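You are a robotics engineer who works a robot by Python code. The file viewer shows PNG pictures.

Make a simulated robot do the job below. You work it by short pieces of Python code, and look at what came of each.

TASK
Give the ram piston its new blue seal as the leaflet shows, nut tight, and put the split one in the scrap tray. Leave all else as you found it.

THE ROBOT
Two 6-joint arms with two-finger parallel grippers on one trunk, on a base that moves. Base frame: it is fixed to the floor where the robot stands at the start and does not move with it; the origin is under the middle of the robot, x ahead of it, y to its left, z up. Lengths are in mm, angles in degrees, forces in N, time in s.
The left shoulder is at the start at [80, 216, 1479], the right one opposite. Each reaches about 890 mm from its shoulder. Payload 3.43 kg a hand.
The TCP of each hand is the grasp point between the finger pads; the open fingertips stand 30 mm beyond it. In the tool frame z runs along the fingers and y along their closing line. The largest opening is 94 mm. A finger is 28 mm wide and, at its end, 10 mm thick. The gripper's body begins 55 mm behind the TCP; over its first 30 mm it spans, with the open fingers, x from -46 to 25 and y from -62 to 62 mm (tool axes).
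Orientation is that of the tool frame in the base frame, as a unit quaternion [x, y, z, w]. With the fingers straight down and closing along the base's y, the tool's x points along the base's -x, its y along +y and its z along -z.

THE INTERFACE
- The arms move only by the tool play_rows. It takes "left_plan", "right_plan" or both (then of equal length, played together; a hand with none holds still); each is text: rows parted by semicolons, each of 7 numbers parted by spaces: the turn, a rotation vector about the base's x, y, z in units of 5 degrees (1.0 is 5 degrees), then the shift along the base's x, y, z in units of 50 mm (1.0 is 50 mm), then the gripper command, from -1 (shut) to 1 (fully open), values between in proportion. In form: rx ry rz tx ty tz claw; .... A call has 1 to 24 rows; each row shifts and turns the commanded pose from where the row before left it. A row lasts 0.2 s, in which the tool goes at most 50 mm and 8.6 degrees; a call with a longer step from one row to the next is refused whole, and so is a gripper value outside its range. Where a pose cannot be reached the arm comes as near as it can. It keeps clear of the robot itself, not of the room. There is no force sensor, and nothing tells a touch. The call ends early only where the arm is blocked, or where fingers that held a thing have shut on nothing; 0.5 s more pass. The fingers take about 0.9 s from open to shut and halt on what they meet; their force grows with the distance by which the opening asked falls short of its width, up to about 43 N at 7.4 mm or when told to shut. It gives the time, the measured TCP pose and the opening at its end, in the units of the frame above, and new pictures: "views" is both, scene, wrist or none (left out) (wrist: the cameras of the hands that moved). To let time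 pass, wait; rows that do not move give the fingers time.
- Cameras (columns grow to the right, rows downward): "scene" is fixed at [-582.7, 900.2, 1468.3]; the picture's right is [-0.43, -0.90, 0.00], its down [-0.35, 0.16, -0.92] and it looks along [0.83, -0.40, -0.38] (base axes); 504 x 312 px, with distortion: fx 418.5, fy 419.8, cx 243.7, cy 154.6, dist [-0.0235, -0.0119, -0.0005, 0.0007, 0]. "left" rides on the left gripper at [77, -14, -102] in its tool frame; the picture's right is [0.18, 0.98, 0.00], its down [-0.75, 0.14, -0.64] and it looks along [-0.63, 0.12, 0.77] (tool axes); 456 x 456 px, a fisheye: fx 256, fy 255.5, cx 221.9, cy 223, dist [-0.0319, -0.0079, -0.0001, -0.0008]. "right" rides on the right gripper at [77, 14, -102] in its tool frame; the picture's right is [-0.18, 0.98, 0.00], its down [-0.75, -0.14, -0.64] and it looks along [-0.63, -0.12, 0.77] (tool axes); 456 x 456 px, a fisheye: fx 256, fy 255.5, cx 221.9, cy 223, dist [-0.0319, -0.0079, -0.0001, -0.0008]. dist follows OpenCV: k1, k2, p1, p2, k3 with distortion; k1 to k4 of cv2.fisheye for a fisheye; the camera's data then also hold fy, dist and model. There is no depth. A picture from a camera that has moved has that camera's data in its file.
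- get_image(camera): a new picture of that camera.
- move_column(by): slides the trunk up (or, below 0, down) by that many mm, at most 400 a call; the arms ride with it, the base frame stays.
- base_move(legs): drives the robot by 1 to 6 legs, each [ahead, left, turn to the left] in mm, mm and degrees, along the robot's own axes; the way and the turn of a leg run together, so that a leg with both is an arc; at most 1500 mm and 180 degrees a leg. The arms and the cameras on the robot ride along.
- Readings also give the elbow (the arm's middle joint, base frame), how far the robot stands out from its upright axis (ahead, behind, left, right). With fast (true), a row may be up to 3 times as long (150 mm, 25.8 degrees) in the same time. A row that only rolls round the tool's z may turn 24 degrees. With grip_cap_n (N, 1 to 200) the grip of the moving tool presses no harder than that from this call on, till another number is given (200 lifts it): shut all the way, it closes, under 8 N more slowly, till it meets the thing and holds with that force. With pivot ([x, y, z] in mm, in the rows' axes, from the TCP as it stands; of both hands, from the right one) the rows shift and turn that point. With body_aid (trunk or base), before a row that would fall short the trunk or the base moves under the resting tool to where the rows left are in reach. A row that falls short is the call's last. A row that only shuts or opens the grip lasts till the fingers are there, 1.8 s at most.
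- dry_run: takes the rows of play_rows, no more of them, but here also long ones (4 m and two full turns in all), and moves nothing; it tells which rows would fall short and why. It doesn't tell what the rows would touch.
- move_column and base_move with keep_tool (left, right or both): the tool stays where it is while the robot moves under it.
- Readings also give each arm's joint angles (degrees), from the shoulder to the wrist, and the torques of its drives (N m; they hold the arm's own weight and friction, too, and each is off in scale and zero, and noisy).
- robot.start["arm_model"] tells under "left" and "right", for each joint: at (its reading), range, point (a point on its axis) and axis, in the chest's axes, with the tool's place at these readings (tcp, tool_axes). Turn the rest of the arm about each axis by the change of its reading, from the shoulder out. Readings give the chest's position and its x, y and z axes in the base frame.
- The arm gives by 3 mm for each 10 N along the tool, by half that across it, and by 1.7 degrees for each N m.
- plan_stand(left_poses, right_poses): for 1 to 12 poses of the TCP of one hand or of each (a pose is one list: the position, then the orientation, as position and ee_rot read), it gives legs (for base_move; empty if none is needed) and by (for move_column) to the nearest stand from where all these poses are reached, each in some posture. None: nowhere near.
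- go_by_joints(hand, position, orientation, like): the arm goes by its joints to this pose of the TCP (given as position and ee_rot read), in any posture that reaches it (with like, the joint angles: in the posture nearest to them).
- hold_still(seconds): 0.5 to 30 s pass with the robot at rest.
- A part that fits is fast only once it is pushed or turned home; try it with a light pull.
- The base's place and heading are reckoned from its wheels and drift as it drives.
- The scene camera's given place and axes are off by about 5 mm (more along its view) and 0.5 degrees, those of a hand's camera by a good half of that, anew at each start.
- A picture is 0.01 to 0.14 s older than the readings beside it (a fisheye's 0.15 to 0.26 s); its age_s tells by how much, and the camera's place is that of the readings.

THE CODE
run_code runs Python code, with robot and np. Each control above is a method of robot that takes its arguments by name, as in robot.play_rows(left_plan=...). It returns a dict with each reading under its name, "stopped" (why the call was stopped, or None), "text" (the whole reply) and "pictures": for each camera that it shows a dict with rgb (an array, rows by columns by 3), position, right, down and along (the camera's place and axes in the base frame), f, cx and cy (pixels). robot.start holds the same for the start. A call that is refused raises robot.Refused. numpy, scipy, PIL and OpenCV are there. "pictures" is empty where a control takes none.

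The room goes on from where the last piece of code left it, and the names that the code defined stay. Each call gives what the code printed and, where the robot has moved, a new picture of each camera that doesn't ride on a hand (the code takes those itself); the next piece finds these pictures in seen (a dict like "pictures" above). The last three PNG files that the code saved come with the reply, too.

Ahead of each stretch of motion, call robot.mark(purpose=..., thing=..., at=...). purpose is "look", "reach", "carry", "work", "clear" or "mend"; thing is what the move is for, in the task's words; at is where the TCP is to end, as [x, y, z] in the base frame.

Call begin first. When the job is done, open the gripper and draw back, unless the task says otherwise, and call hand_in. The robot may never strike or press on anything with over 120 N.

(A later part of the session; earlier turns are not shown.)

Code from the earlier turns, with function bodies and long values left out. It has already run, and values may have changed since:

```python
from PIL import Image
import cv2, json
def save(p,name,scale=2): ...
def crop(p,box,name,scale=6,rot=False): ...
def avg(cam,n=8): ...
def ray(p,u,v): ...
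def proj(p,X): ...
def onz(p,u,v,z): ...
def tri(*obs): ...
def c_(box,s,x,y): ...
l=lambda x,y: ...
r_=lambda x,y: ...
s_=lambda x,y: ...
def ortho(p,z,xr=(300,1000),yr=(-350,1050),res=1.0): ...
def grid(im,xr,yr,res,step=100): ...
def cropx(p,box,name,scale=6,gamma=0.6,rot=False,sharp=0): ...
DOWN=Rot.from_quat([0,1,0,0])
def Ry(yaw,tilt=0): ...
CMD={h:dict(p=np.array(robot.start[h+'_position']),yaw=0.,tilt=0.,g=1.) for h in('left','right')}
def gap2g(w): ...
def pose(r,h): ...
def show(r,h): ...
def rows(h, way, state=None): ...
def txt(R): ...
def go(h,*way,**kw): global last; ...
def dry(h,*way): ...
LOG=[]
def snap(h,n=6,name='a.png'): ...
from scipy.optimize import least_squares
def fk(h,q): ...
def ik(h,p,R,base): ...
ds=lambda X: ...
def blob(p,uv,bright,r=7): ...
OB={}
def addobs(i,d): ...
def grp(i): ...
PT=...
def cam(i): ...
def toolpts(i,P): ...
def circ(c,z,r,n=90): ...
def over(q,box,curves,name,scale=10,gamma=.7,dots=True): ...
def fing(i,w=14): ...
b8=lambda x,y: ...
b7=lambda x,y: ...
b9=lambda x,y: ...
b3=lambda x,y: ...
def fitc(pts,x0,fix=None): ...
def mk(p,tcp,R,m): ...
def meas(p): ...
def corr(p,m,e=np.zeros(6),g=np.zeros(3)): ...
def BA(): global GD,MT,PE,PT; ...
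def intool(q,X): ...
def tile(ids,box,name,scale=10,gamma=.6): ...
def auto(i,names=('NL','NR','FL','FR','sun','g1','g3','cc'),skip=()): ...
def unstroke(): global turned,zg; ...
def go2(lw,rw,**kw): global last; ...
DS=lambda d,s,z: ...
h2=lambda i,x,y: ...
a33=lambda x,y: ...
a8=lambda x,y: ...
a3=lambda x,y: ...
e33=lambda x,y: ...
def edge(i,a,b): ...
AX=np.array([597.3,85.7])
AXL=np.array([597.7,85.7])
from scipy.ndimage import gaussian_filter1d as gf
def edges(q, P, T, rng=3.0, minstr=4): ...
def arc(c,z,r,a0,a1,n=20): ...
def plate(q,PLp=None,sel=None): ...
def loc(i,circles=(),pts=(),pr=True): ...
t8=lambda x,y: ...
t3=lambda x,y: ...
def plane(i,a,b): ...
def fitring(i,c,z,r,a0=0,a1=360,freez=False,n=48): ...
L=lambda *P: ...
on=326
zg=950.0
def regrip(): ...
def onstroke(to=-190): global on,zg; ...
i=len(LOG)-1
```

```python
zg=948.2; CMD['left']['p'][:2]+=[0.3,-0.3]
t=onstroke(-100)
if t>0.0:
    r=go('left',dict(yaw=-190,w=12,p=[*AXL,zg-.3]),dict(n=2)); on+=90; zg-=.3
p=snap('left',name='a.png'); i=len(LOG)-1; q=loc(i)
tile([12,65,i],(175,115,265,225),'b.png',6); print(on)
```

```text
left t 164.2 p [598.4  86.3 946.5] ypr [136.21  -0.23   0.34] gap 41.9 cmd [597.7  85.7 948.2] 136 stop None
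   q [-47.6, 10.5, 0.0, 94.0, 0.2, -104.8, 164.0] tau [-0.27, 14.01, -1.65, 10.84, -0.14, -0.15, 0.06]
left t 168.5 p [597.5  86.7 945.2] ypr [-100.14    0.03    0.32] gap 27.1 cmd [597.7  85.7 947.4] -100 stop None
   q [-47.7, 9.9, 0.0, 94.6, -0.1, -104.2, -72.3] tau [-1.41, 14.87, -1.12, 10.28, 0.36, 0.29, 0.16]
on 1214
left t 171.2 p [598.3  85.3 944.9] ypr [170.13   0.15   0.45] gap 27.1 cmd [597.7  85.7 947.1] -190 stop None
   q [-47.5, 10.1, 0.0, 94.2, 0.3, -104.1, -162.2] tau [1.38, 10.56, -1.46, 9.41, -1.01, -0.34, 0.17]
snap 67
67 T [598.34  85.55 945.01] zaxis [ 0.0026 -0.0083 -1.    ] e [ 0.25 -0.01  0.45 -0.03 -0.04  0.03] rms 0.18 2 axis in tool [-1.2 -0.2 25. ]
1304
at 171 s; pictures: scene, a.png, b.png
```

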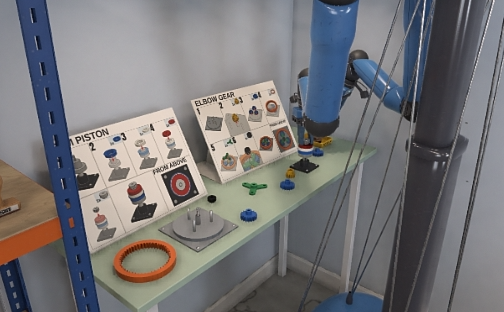

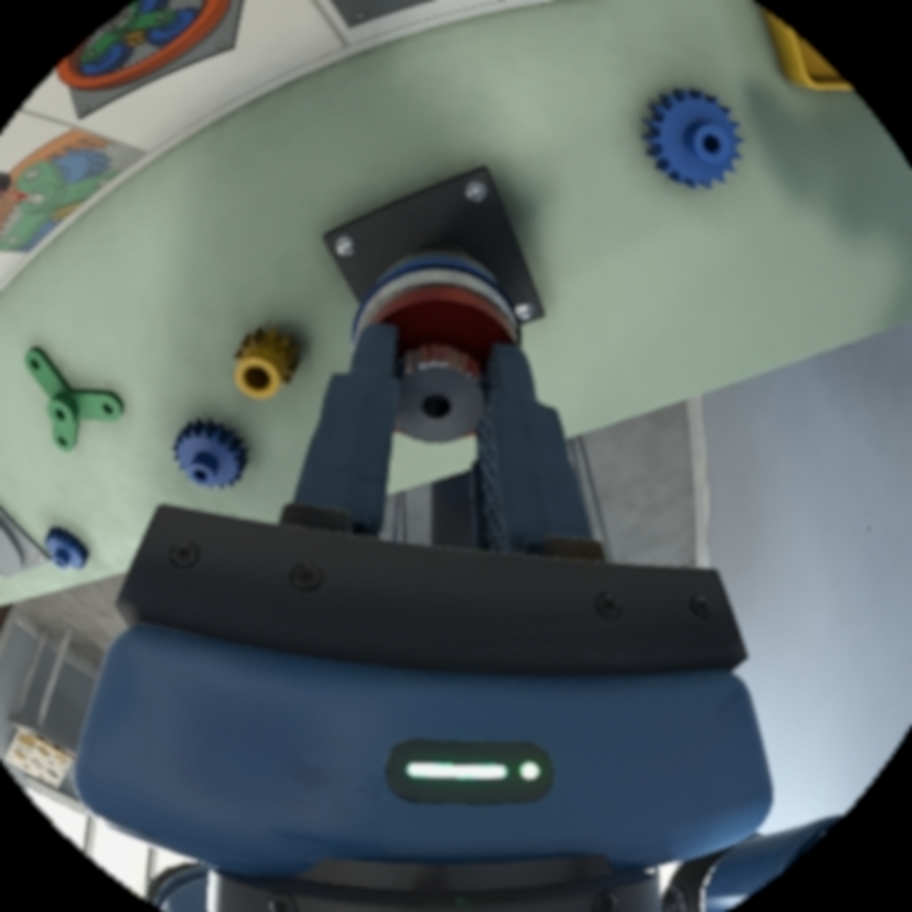

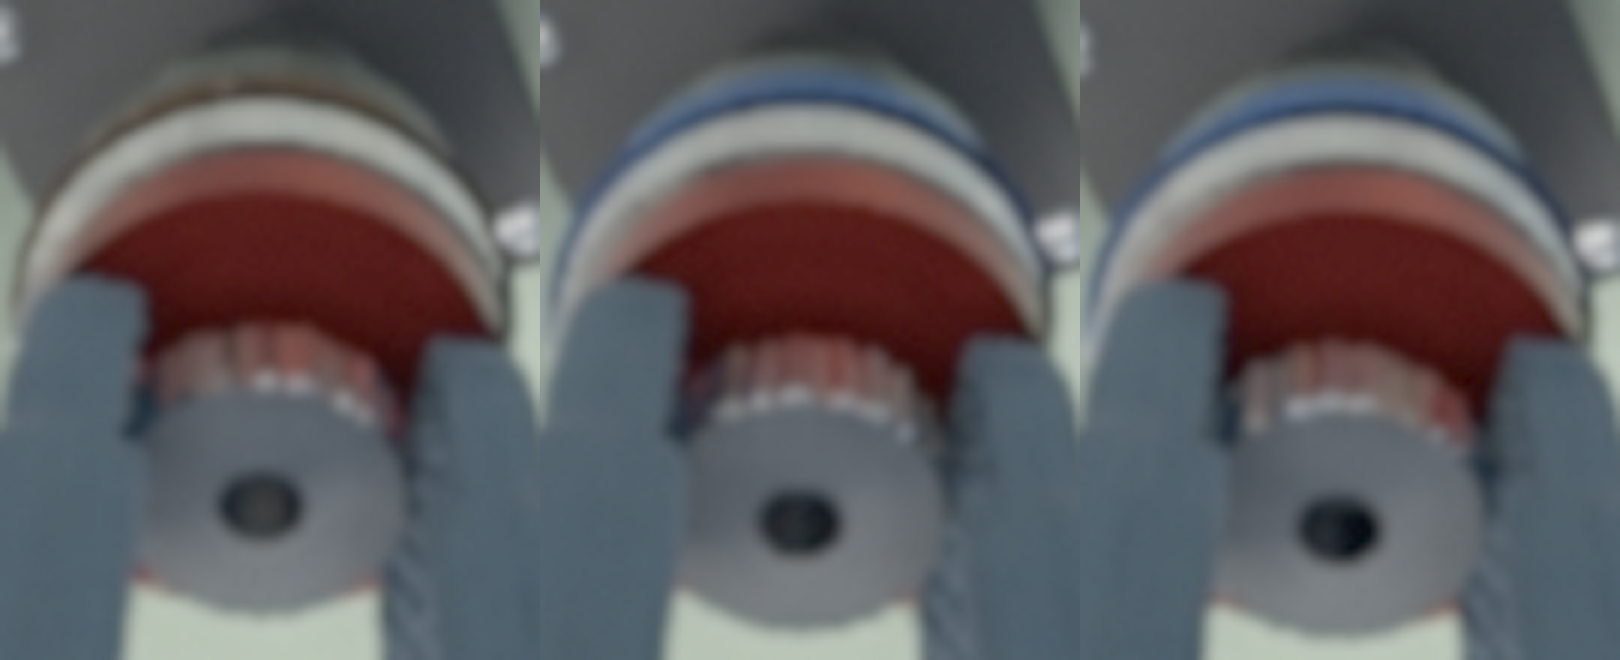

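```python
zg=948.2; CMD['left']['p'][:2]+=[0.6,-0.6]
regrip()
r=go('left',dict(g=-1,n=1),dict(yaw=56,w=12,p=[*AXL,zg-.3]),dict(n=1)); on+=80
while r['left_joint torques'][6]>-0.05 and CMD['left']['yaw']>-155:
    r=go('left',dict(yaw=CMD['left']['yaw']-30,w=8)); on+=30
print(on)
p=snap('left',name='a.png'); snap('right',name='b.png'); tile([8,len(LOG)-1],(385,65,456,155),'b.png',8)
```

```text
left t 175.2 p [595.7  86.8 945.4] ypr [135.95  -0.42   0.79] gap 42.2 cmd [597.7  85.7 948.2] 136 stop None
   q [-47.3, 10.1, 0.0, 94.2, 0.6, -104.7, 163.7] tau [-0.4, 13.1, -1.54, 11.03, -0.11, -0.07, 0.13]
left t 177.8 p [598.7  86.1 943.5] ypr [55.85 -0.27  0.51] gap 27.3 cmd [597.7  85.7 947.9] 56 stop None
   q [-47.8, 10.3, 0.0, 94.0, -0.3, -104.8, 83.7] tau [-1.54, 13.09, -1.21, 9.53, 0.71, -0.33, 0.14]
left t 179.0 p [599.7  85.4 945. ] ypr [26.24 -0.24  0.53] gap 27.3 cmd [597.7  85.7 947.9] 26 stop None
   q [-47.9, 10.2, 0.0, 94.0, -0.6, -104.6, 54.2] tau [-0.17, 12.68, -1.51, 11.37, -0.11, -0.48, -0.01]
left t 180.1 p [599.2  85.4 944.1] ypr [-3.9  -0.21  0.47] gap 27.3 cmd [597.7  85.7 947.9] -4 stop None
   q [-48.0, 10.0, 0.0, 94.4, -0.5, -104.2, 24.1] tau [-0.69, 12.15, -1.37, 10.65, -0.26, -0.82, 0.0]
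left t 181.2 p [598.9  84.9 944.1] ypr [-33.47  -0.37   0.35] gap 27.3 cmd [597.7  85.7 947.9] -34 stop None
   q [-47.9, 9.9, 0.0, 94.5, -0.2, -103.9, -5.7] tau [0.48, 12.42, -1.3, 11.32, -0.94, -0.53, -0.07]
1474
snap 68
snap 69
at 181 s; pictures: scene, a.png, b.png
```

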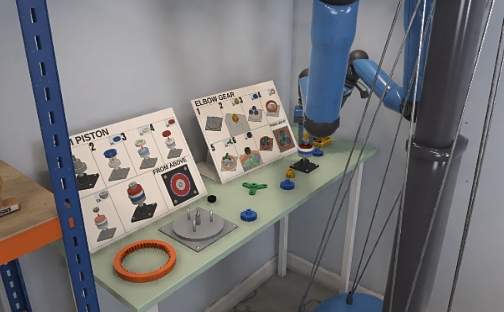

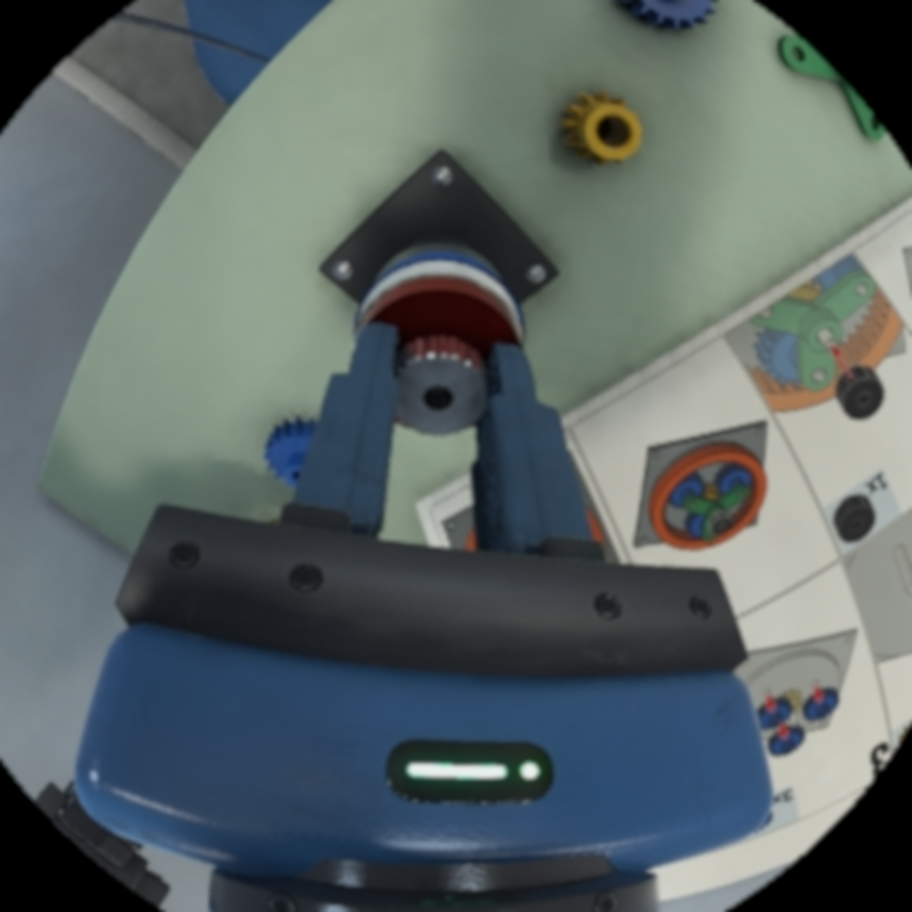

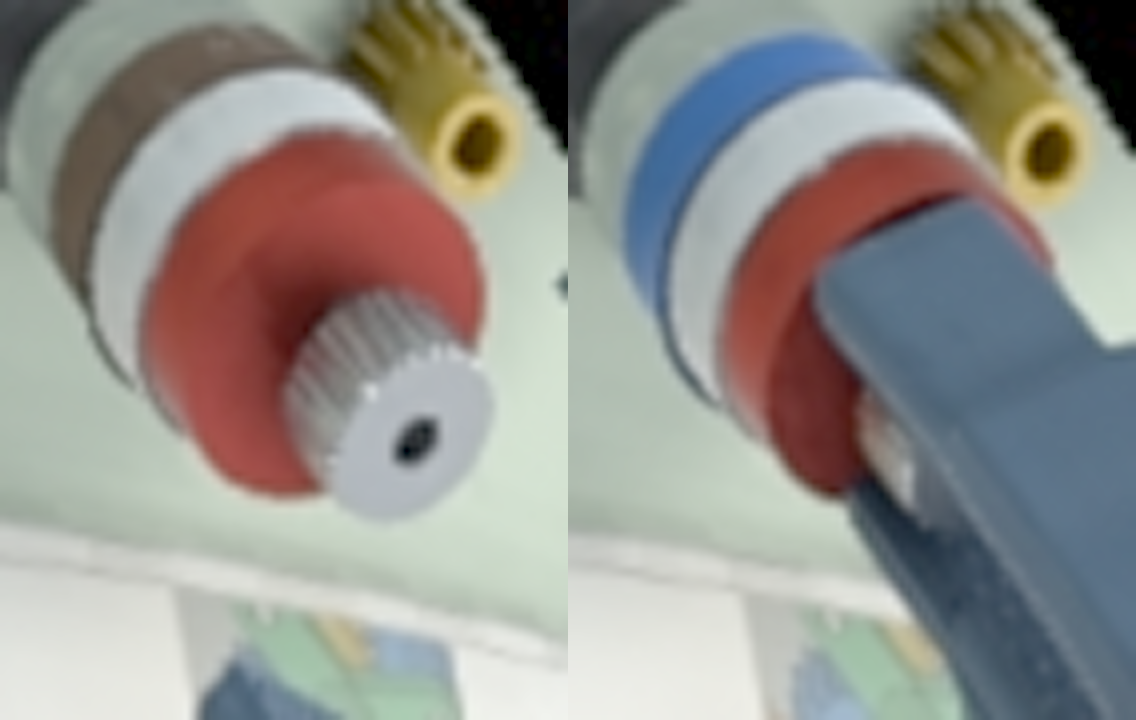

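```python
ids=[68]
while r['left_joint torques'][6]>-0.45 and CMD['left']['yaw']>-90:
    r=go('left',dict(yaw=CMD['left']['yaw']-20,w=5,p=CMD['left']['p']+[0,0,.2]),dict(n=1)); on+=20
    snap('left',name='a.png'); ids.append(len(LOG)-1)
print(on); tile(ids,(185,150,255,225),'b.png',6)
```

```text
left t 182.3 p [597.1  86.4 944.4] ypr [-54.    -0.15  -0.05] gap 26.7 cmd [597.7  85.7 948.1] -54 stop None
   q [-47.7, 9.9, 0.0, 94.6, 0.0, -104.3, -26.1] tau [0.34, 15.74, -1.24, 12.43, -1.07, -0.13, 0.03]
snap 70
left t 183.4 p [597.4  86.2 944.5] ypr [-73.17  -0.41   0.02] gap 26.8 cmd [597.7  85.7 948.3] -74 stop None
   q [-47.6, 9.8, 0.0, 94.6, 0.2, -104.1, -45.5] tau [0.7, 16.62, -1.16, 13.59, -1.23, 0.29, -0.04]
snap 71
left t 184.6 p [597.4  86.3 944.6] ypr [-93.24  -0.16   0.17] gap 26.9 cmd [597.7  85.7 948.5] -94 stop None
   q [-47.8, 9.8, 0.0, 94.6, 0.0, -104.1, -65.4] tau [-0.08, 16.05, -1.23, 13.62, -0.24, -0.08, -0.2]
snap 72
1534
at 185 s; pictures: scene, a.png, b.png
```

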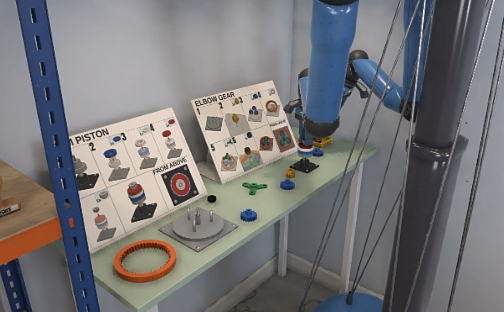

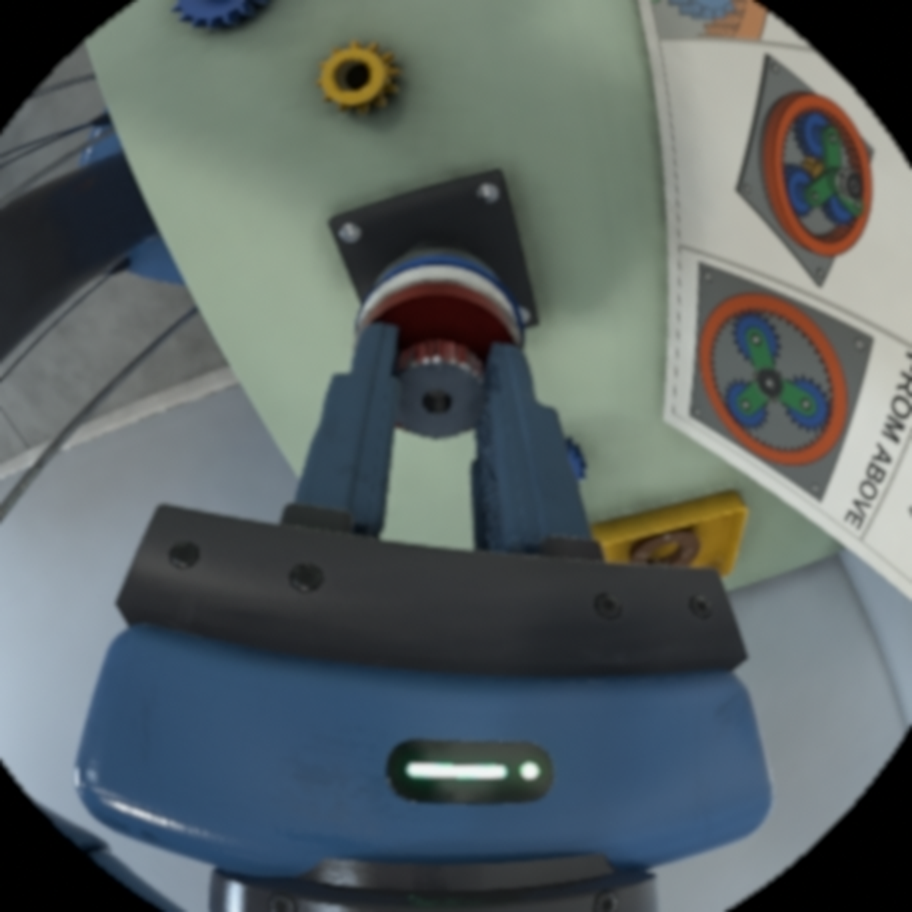

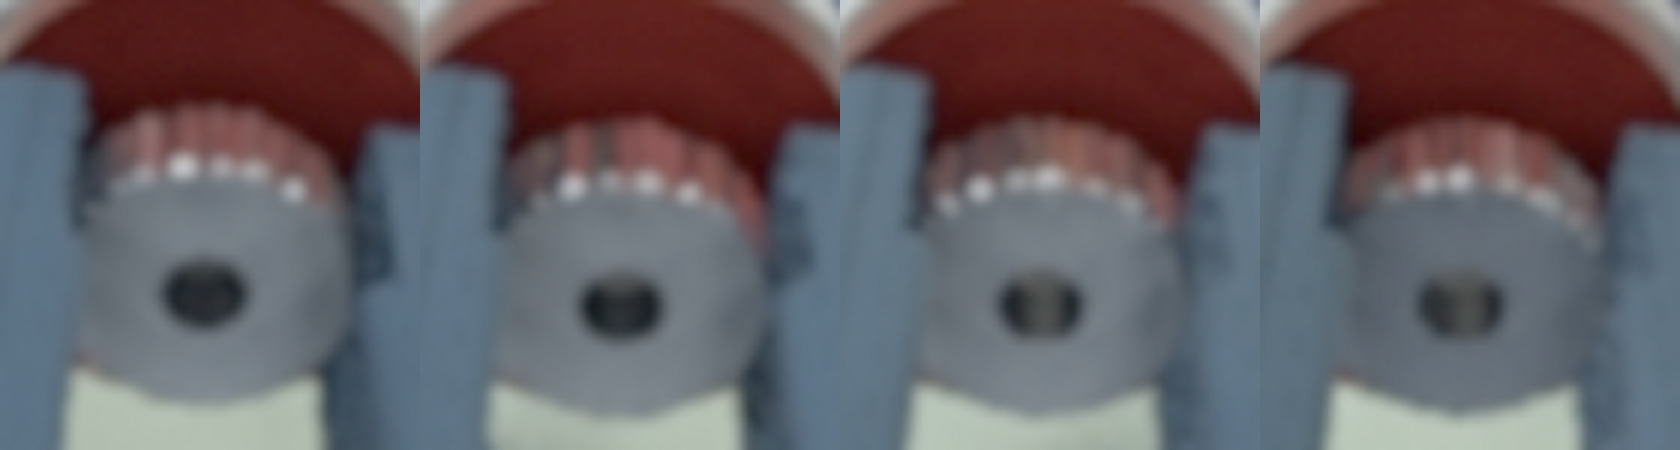

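```python
def knurl(i):
    p=LOG[i]; q=cam(i); u=blob(p,(218,199.5),False,12); 
    if u is None: u=np.array([218,199.5])
    z=q['T'][2]-17; c=onz(q,u[0],u[1],z); yaw=(q['R']*DOWN.inv()).as_euler('ZYX',degrees=True)[0]
    a=np.radians(np.arange(0,360,.5)); rr=np.arange(11,18,.1); A,Rr=np.meshgrid(a+np.radians(yaw),rr)
    uv=proj(q,np.c_[c[0]+(Rr*np.cos(A)).ravel(),c[1]+(Rr*np.sin(A)).ravel(),np.full(A.size,z)]).astype(np.float32)
    im=cv2.remap(p['rgb'],uv[:,0].reshape(A.shape),uv[:,1].reshape(A.shape),cv2.INTER_CUBIC)
    g=im.astype(float).mean(2); out=[]
    for cen,band in((0,(25,40)),(180,(22,34))):
        s=g[band[0]:band[1]].mean(0); s=s-gf(s,16,mode='wrap'); d=(np.degrees(a)-cen+180)%360-180; w=np.exp(-(d/35)**2)
        F=[np.sum(s*w*np.exp(-1j*n*np.radians(d))) for n in range(16,33)]; out.append((16+int(np.argmax(np.abs(F))),round(-np.degrees(np.angle(F[8]))/24,1),int(abs(F[8]))))
    print(i,'yaw %.1f'%yaw,out); return np.roll(im,180,1)
ims=[knurl(i) for i in (12,14,15,18,68,70,71,72)]
Image.fromarray(cv2.resize((255*(np.vstack(ims)/255)**.7).astype(np.uint8),None,fx=2,fy=2)).save('a.png')
```

```text
12 yaw 170.1 [(20, np.float64(1.8), 57), (22, np.float64(-5.5), 400)]
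14 yaw -160.2 [(25, np.float64(3.9), 88), (26, np.float64(-7.2), 394)]
15 yaw -9.9 [(17, np.float64(2.5), 46), (26, np.float64(6.7), 615)]
18 yaw 136.0 [(16, np.float64(-4.5), 20), (16, np.float64(-6.4), 184)]
68 yaw -33.5 [(16, np.float64(-4.2), 57), (25, np.float64(4.3), 872)]
70 yaw -54.0 [(17, np.float64(-6.8), 78), (25, np.float64(-0.7), 919)]
71 yaw -73.2 [(21, np.float64(-2.2), 55), (25, np.float64(4.6), 620)]
72 yaw -93.3 [(21, np.float64(-0.7), 90), (24, np.float64(-6.1), 722)]
at 185 s; pictures: a.png
```

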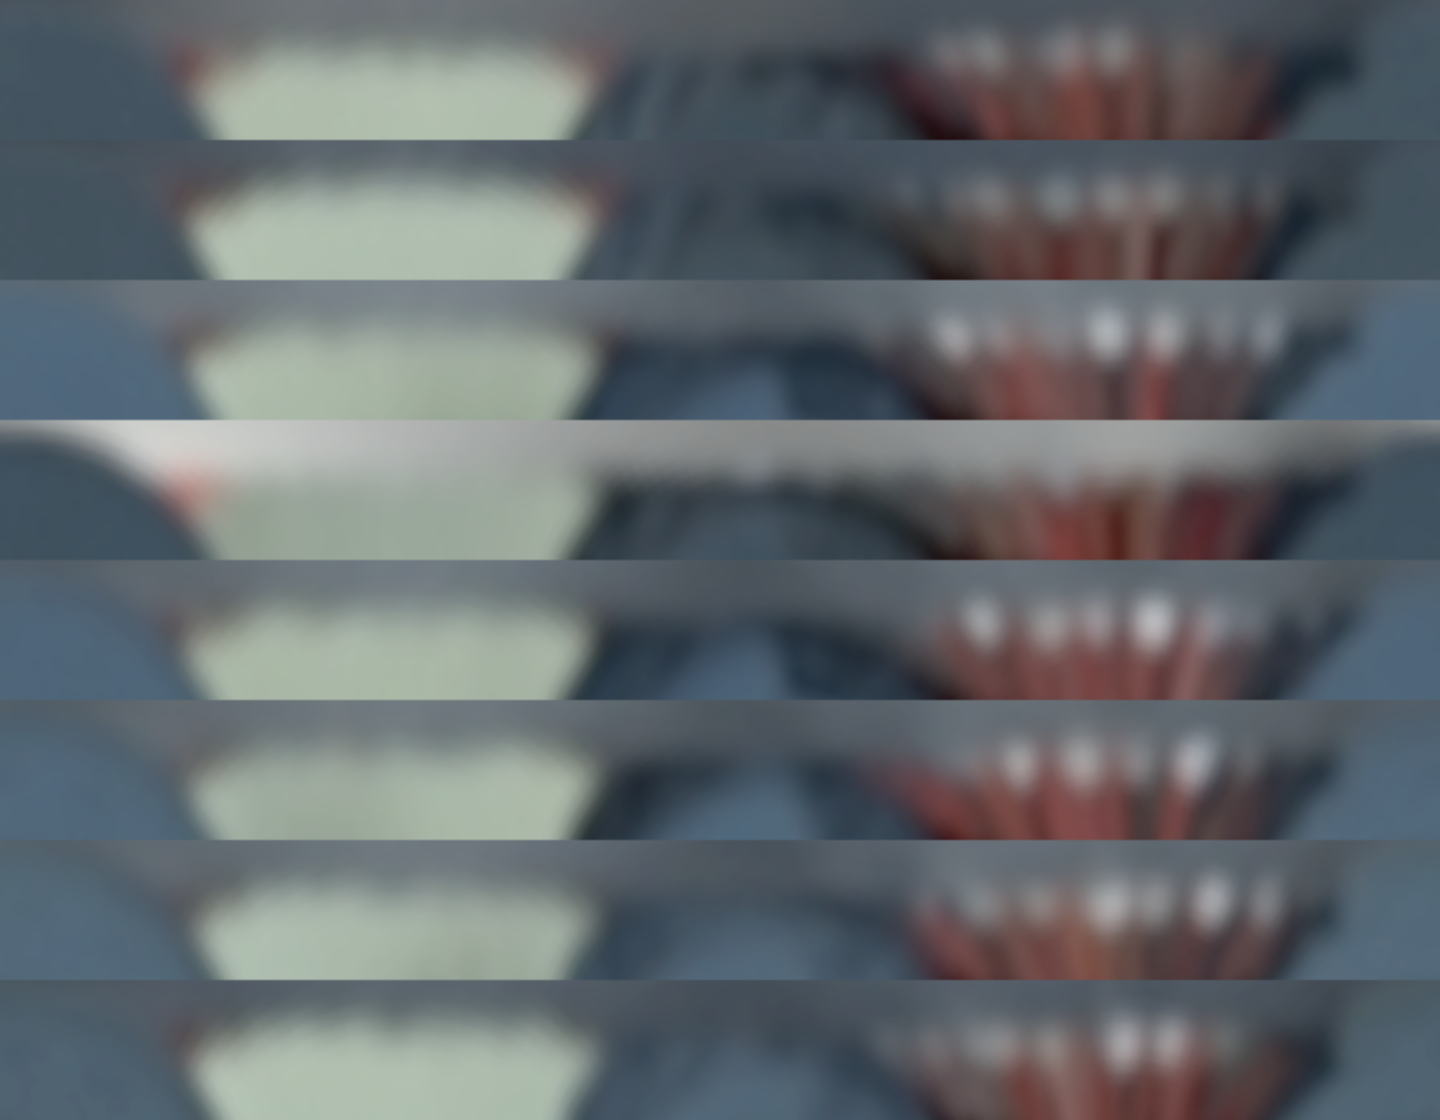

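```python
r=go('left',dict(yaw=CMD['left']['yaw']-9,w=4.5,p=CMD['left']['p']+[0,0,-1.5]),dict(n=2)); on+=9
snap('left',name='a.png')
ims=[knurl(i) for i in (71,72,len(LOG)-1)]
Image.fromarray(cv2.resize((255*(np.vstack(ims)/255)**.7).astype(np.uint8),None,fx=2,fy=2)).save('a.png')
```

```text
left t 185.6 p [597.6  86.7 944.5] ypr [-102.18   -0.31    0.2 ] gap 26.8 cmd [597.7  85.7 947. ] -103 stop None
   q [-47.5, 9.8, 0.0, 94.6, 0.3, -104.1, -74.5] tau [0.41, 14.05, -1.46, 11.83, -0.76, 0.3, -0.15]
snap 73
71 yaw -73.2 [(21, np.float64(-2.2), 55), (25, np.float64(4.6), 620)]
72 yaw -93.3 [(21, np.float64(-0.7), 90), (24, np.float64(-6.1), 722)]
73 yaw -102.2 [(25, np.float64(1.9), 84), (23, np.float64(-5.7), 559)]
at 186 s; pictures: scene, a.png
```

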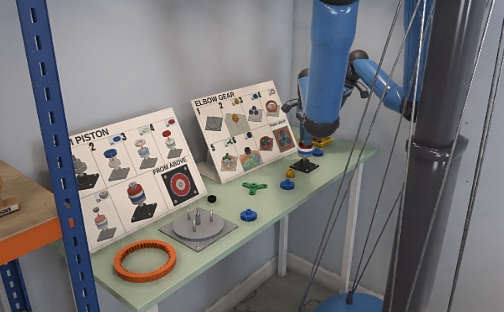

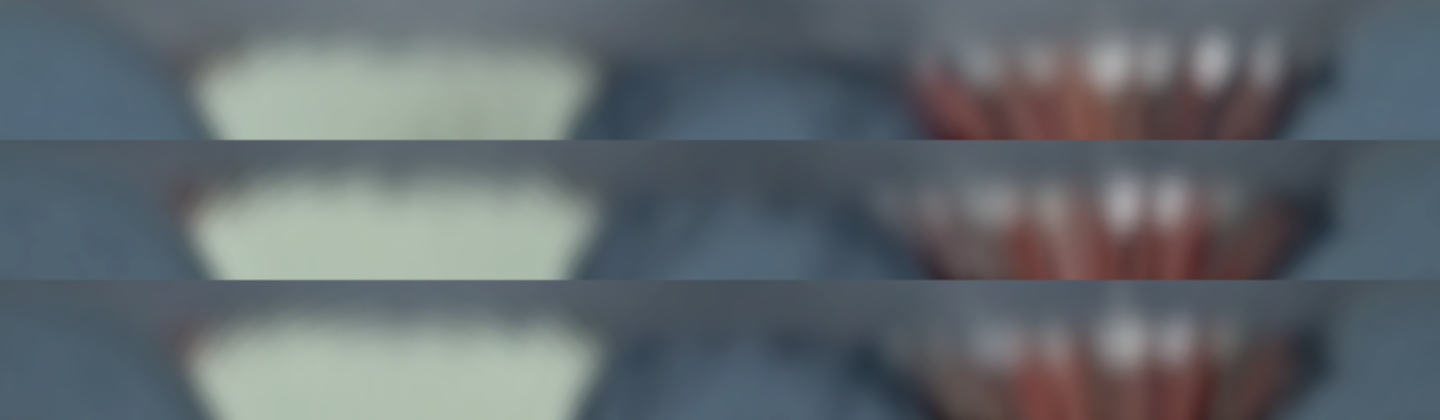

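```python
def phase(i):
    im=np.roll(knurl(i),-180,1).astype(float).mean(2); s=im[22:34].mean(0); s=s-gf(s,16,mode='wrap'); d=np.arange(0,360,.5)-180
    return -np.degrees(np.angle(np.sum(s*np.exp(-(d/35)**2)*np.exp(-24j*np.radians(d)))))/24
ph=phase(73); ids=[73]
for k in range(4):
    r=go('left',dict(yaw=CMD['left']['yaw']-11,w=5.5),dict(n=2)); on+=11
    snap('left',name='a.png'); ids.append(len(LOG)-1); p2=phase(ids[-1]); slip=(p2-ph+2)%15-2; ph=p2; print('on',on,'slip %.1f'%slip)
    if slip>8 or r['left_joint torques'][6]<-0.7: break
Image.fromarray(cv2.resize((255*(np.vstack([knurl(i) for i in ids])/255)**.7).astype(np.uint8),None,fx=2,fy=2)).save('b.png')
```

```text
73 yaw -102.2 [(25, np.float64(1.9), 84), (23, np.float64(-5.7), 559)]
left t 186.5 p [597.   86.4 944.4] ypr [-113.26   -0.13    0.19] gap 27.5 cmd [597.7  85.7 947. ] -114 stop None
   q [-47.5, 9.9, 0.0, 94.5, 0.1, -104.2, -85.6] tau [-0.39, 13.14, -1.37, 10.81, -0.14, 0.0, -0.06]
snap 74
74 yaw -113.3 [(22, np.float64(-5.1), 121), (23, np.float64(3.4), 634)]
on 1554 slip 9.1
73 yaw -102.2 [(25, np.float64(1.9), 84), (23, np.float64(-5.7), 559)]
74 yaw -113.3 [(22, np.float64(-5.1), 121), (23, np.float64(3.4), 634)]
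at 187 s; pictures: scene, a.png, b.png
```

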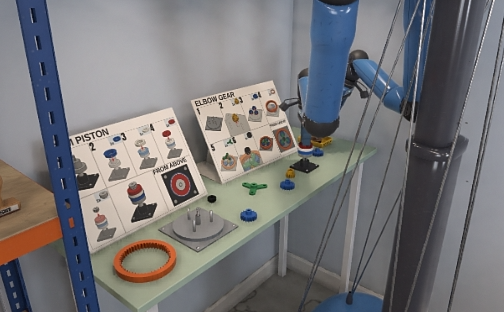

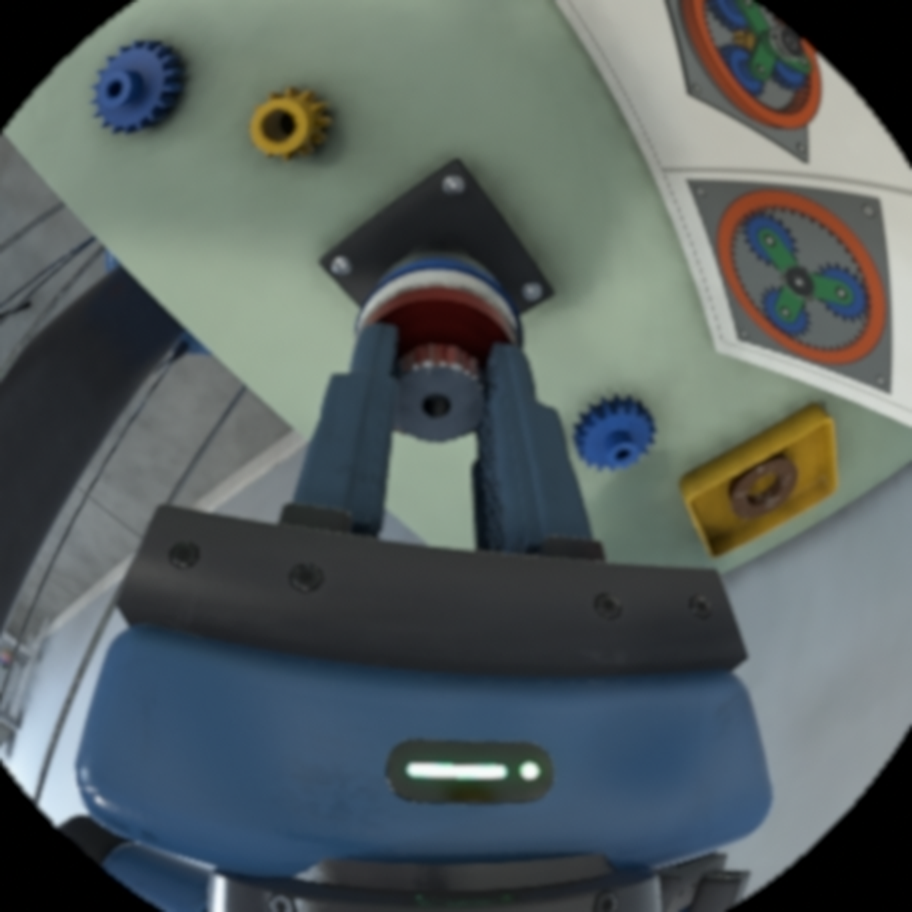

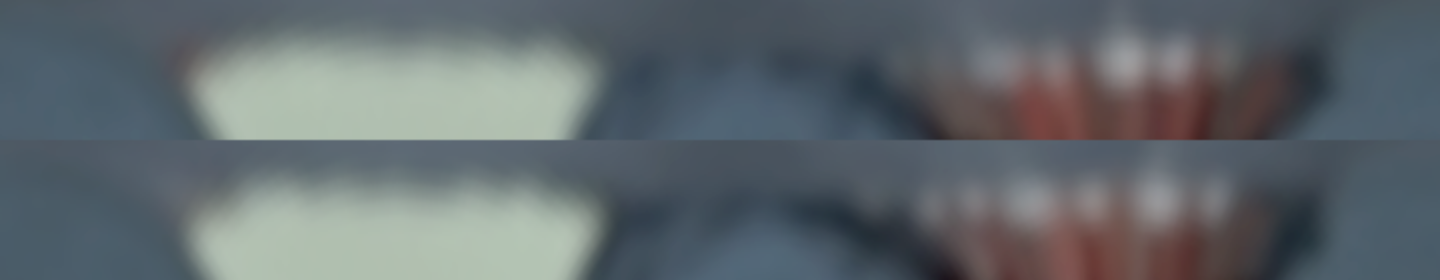

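```python
for k in range(3):
    r=go('left',dict(yaw=CMD['left']['yaw']-10,w=5),dict(n=2)); on+=10
    snap('left',name='a.png'); ids.append(len(LOG)-1); p2=phase(ids[-1]); slip=(p2-ph+2)%15-2; ph=p2; print('on',on,'slip %.1f'%slip)
Image.fromarray(cv2.resize((255*(np.vstack([knurl(i) for i in ids])/255)**.7).astype(np.uint8),None,fx=2,fy=2)).save('b.png')
```

```text
left t 187.4 p [597.6  85.7 943.4] ypr [-123.9    -0.11    0.46] gap 27.0 cmd [597.7  85.7 947. ] -124 stop None
   q [-47.6, 9.8, 0.0, 94.6, 0.1, -104.0, -96.2] tau [-0.22, 12.75, -1.54, 10.87, -0.22, 0.03, 0.09]
snap 75
75 yaw -123.9 [(24, np.float64(7.2), 86), (23, np.float64(-1.4), 420)]
on 1564 slip 10.1
left t 188.3 p [598.   85.8 943.3] ypr [-133.33   -0.2     0.17] gap 26.6 cmd [597.7  85.7 947. ] -134 stop None
   q [-47.5, 10.0, 0.0, 94.4, 0.2, -104.2, -105.6] tau [-0.66, 12.49, -1.64, 10.71, 0.39, 0.13, -0.14]
snap 76
76 yaw -133.3 [(22, np.float64(-3.0), 65), (26, np.float64(-6.9), 337)]
on 1574 slip 9.6
left t 189.2 p [597.7  85.2 943.2] ypr [-143.42   -0.04    0.11] gap 27.2 cmd [597.7  85.7 947. ] -144 stop None
   q [-47.6, 10.0, 0.0, 94.3, 0.2, -104.2, -115.7] tau [-0.9, 13.12, -1.38, 9.93, -0.15, -0.2, -0.1]
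snap 77
77 yaw -143.4 [(18, np.float64(6.5), 44), (26, np.float64(0.3), 255)]
on 1584 slip 7.2
73 yaw -102.2 [(25, np.float64(1.9), 84), (23, np.float64(-5.7), 559)]
74 yaw -113.3 [(22, np.float64(-5.1), 121), (23, np.float64(3.4), 634)]
75 yaw -123.9 [(24, np.float64(7.2), 86), (23, np.float64(-1.4), 420)]
76 yaw -133.3 [(22, np.float64(-3.0), 65), (26, np.float64(-6.9), 337)]
77 yaw -143.4 [(18, np.float64(6.5), 44), (26, np.float64(0.3), 255)]
at 189 s; pictures: scene, a.png, b.png
```

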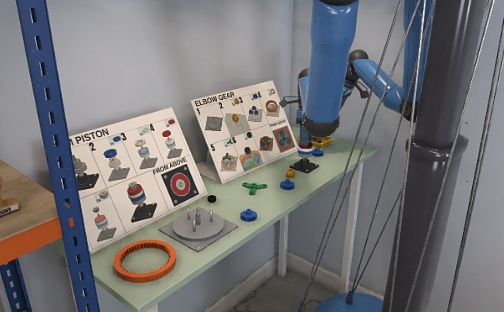

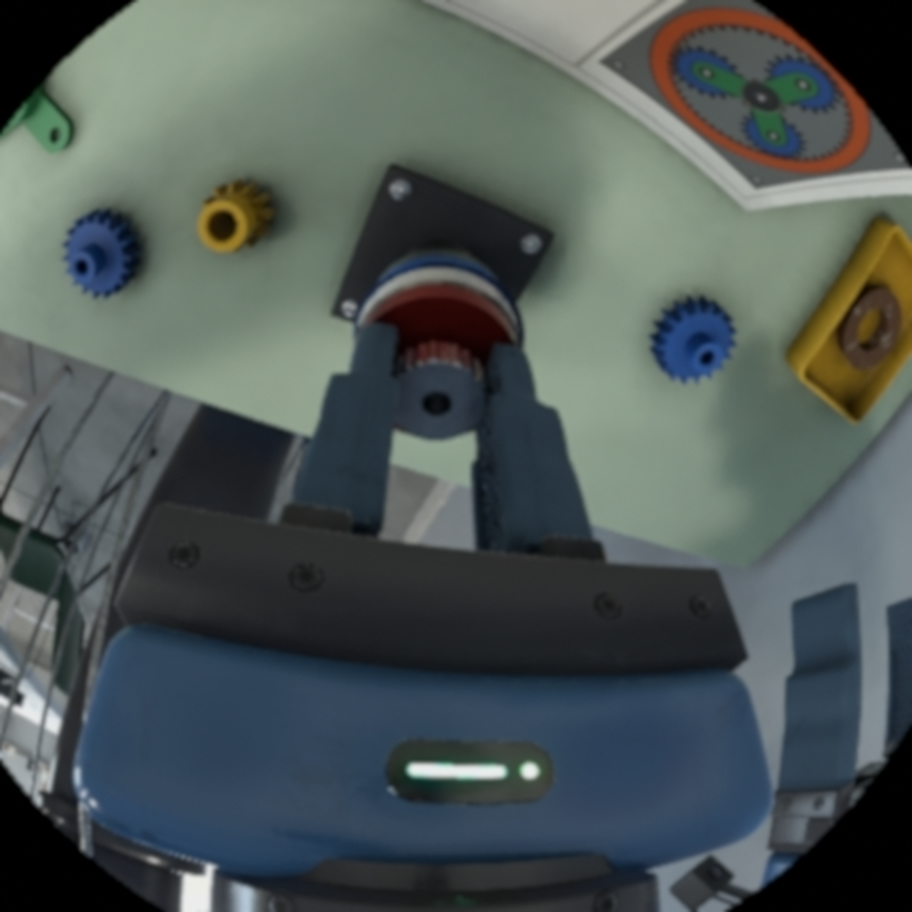

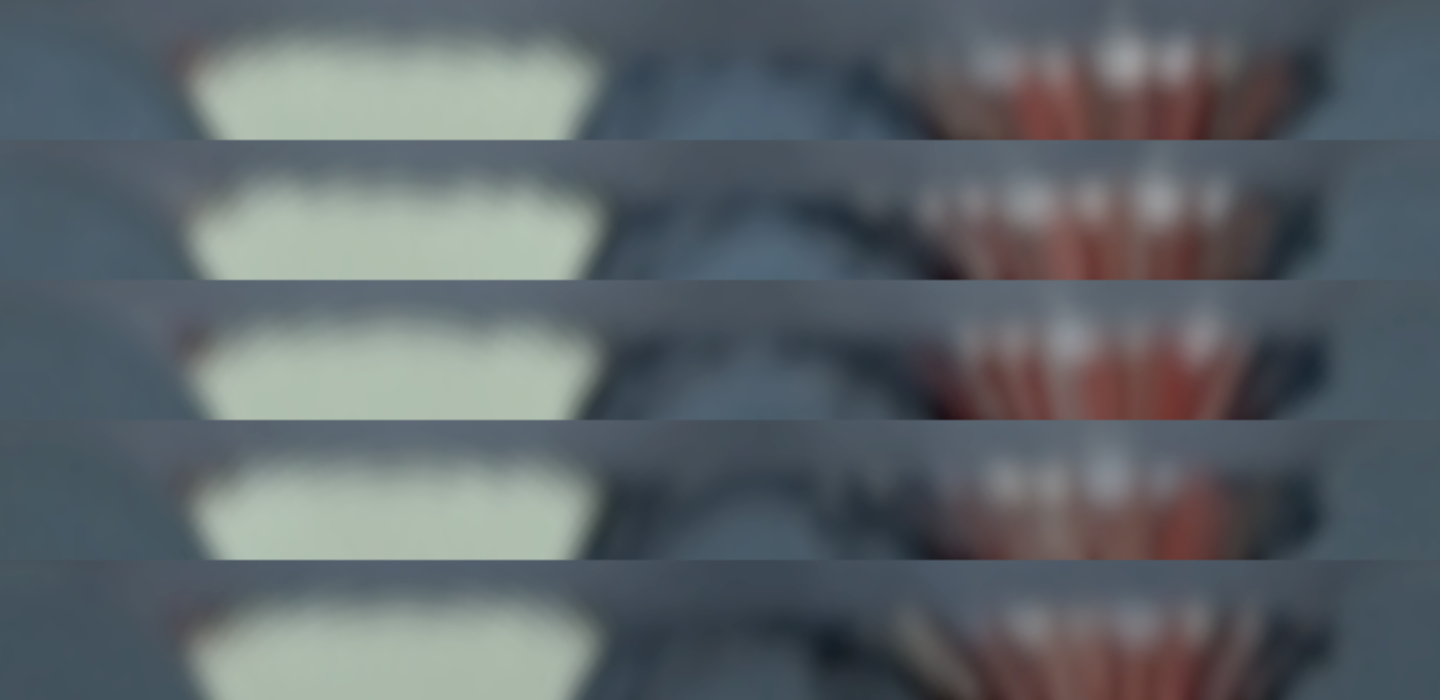

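```python
robot.mark(purpose='clear',thing='nut of the ram piston',at=[565,190,990])
go('left',dict(g=gap2g(50),n=1))
go('left',dict(p=[*AXL,982],g=gap2g(65),n=2),dict(p=[565,190,990],yaw=-110,g=1,n=5),dict(n=3))
snap('left',name='a.png'); snap('right',name='b.png'); i=len(LOG)-1
tile([8,i],(385,55,456,145),'c.png',10)
addobs(i,dict(NR=(740,72),NL=(821,96),FR=(718,162),sun=(889,167),g3=(553,159)))
ks=['NR','NL','FR','sun','g3']
s=least_squares(lambda e:np.r_[((proj(corr(LOG[i],MT['right'],e),[PT[k] for k in ks])-np.array([OB[i,k] for k in ks]))/.25).ravel(),e[:3]/.8,e[3:]/.12],np.zeros(6)); PE[i]=s.x
for j in (8,i):
    q=cam(j); u=blob(LOG[j],proj(q,PT['nut'])[0],False); O,d=ray(q,*u); t=np.dot(AX-O[:2],d[:2])/np.dot(d[:2],d[:2]); print('nut top',O+t*d)
```

```text
left t 190.0 p [597.3  85.3 943.6] ypr [-144.     -0.14    0.07] gap 50.3 cmd [597.7  85.7 947. ] -144 stop None
   q [-47.6, 10.0, 0.0, 94.2, 0.1, -104.2, -116.2] tau [-0.13, 13.94, -1.45, 11.12, -0.15, -0.05, 0.18]
left t 192.1 p [565.  189.2 988. ] ypr [-110.04   -0.17    0.44] gap 94.0 cmd [565. 190. 990.] -110 stop None
   q [-34.8, 0.7, 0.0, 113.5, 0.1, -113.7, -95.1] tau [-0.82, 10.03, -1.52, 10.15, -0.13, -0.12, 0.15]
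snap 78
snap 79
nut top [597.71656633  85.67213444 928.59979259]
nut top [597.74069762  85.67073189 928.37429403]
at 192 s; pictures: scene, a.png, b.png, c.png
```

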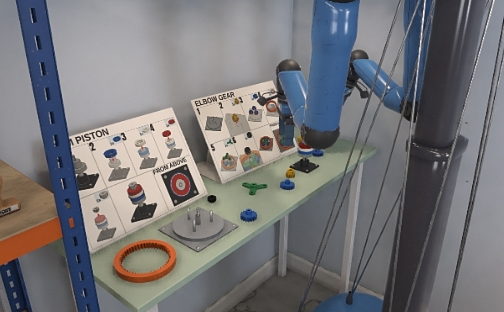

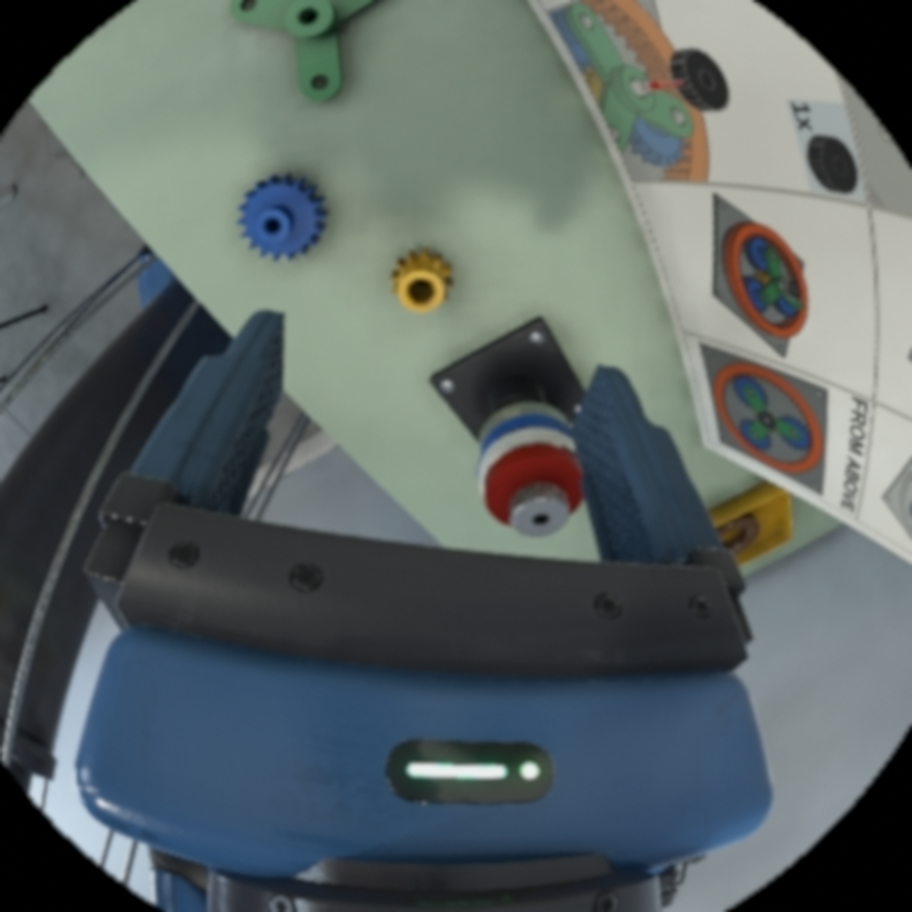

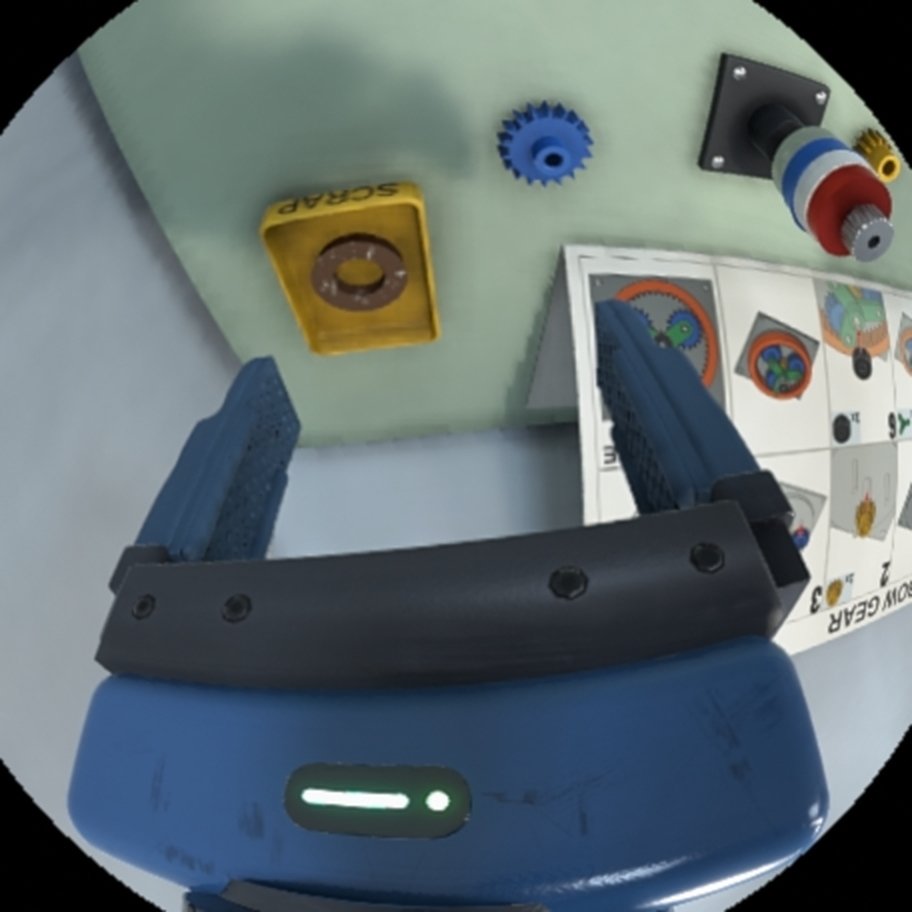

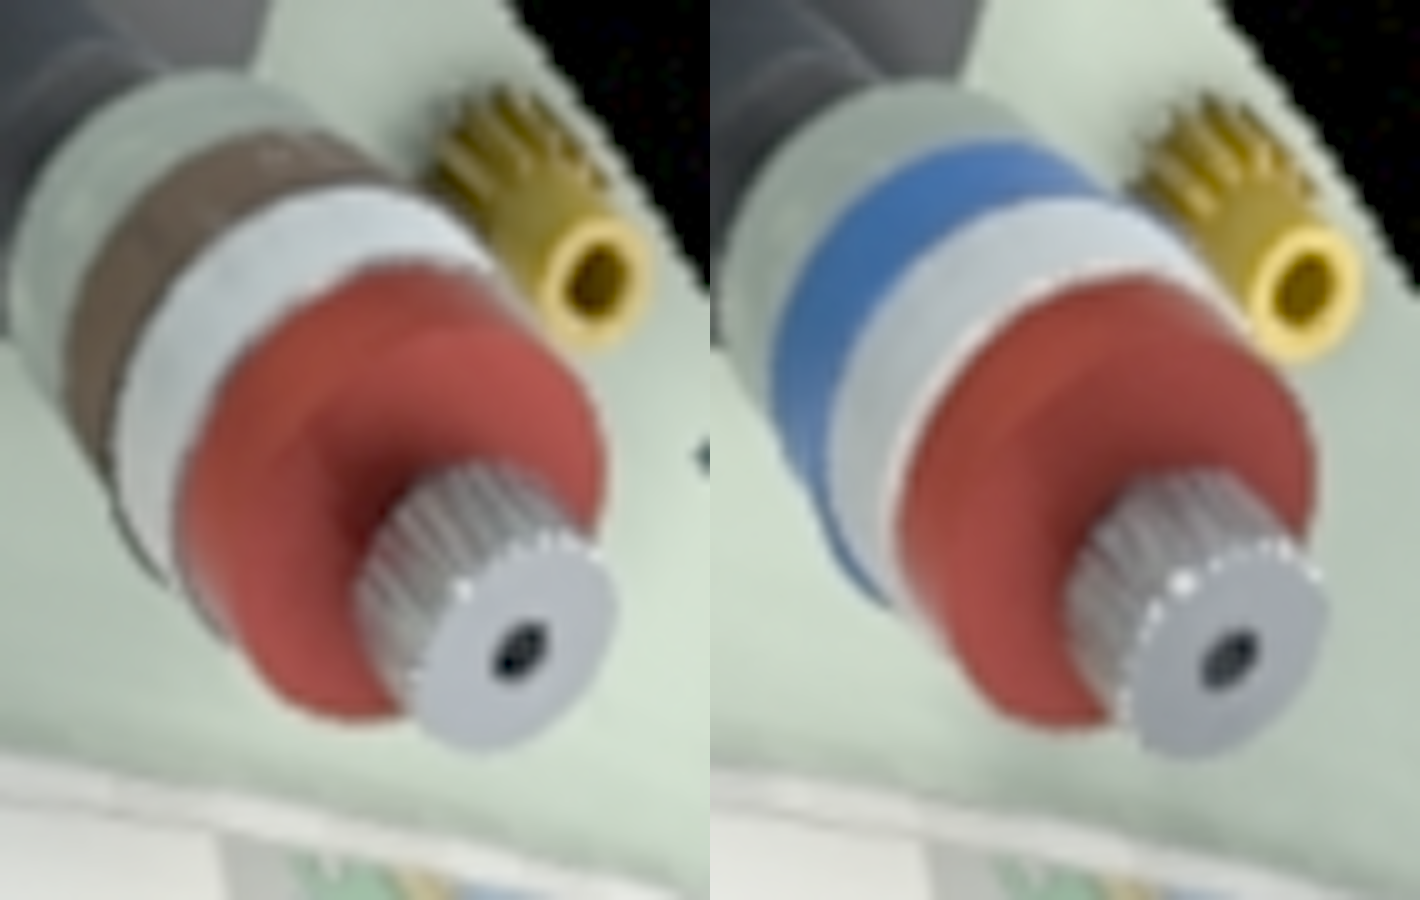

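Request:
hand_in()

```text
Handed in.
```

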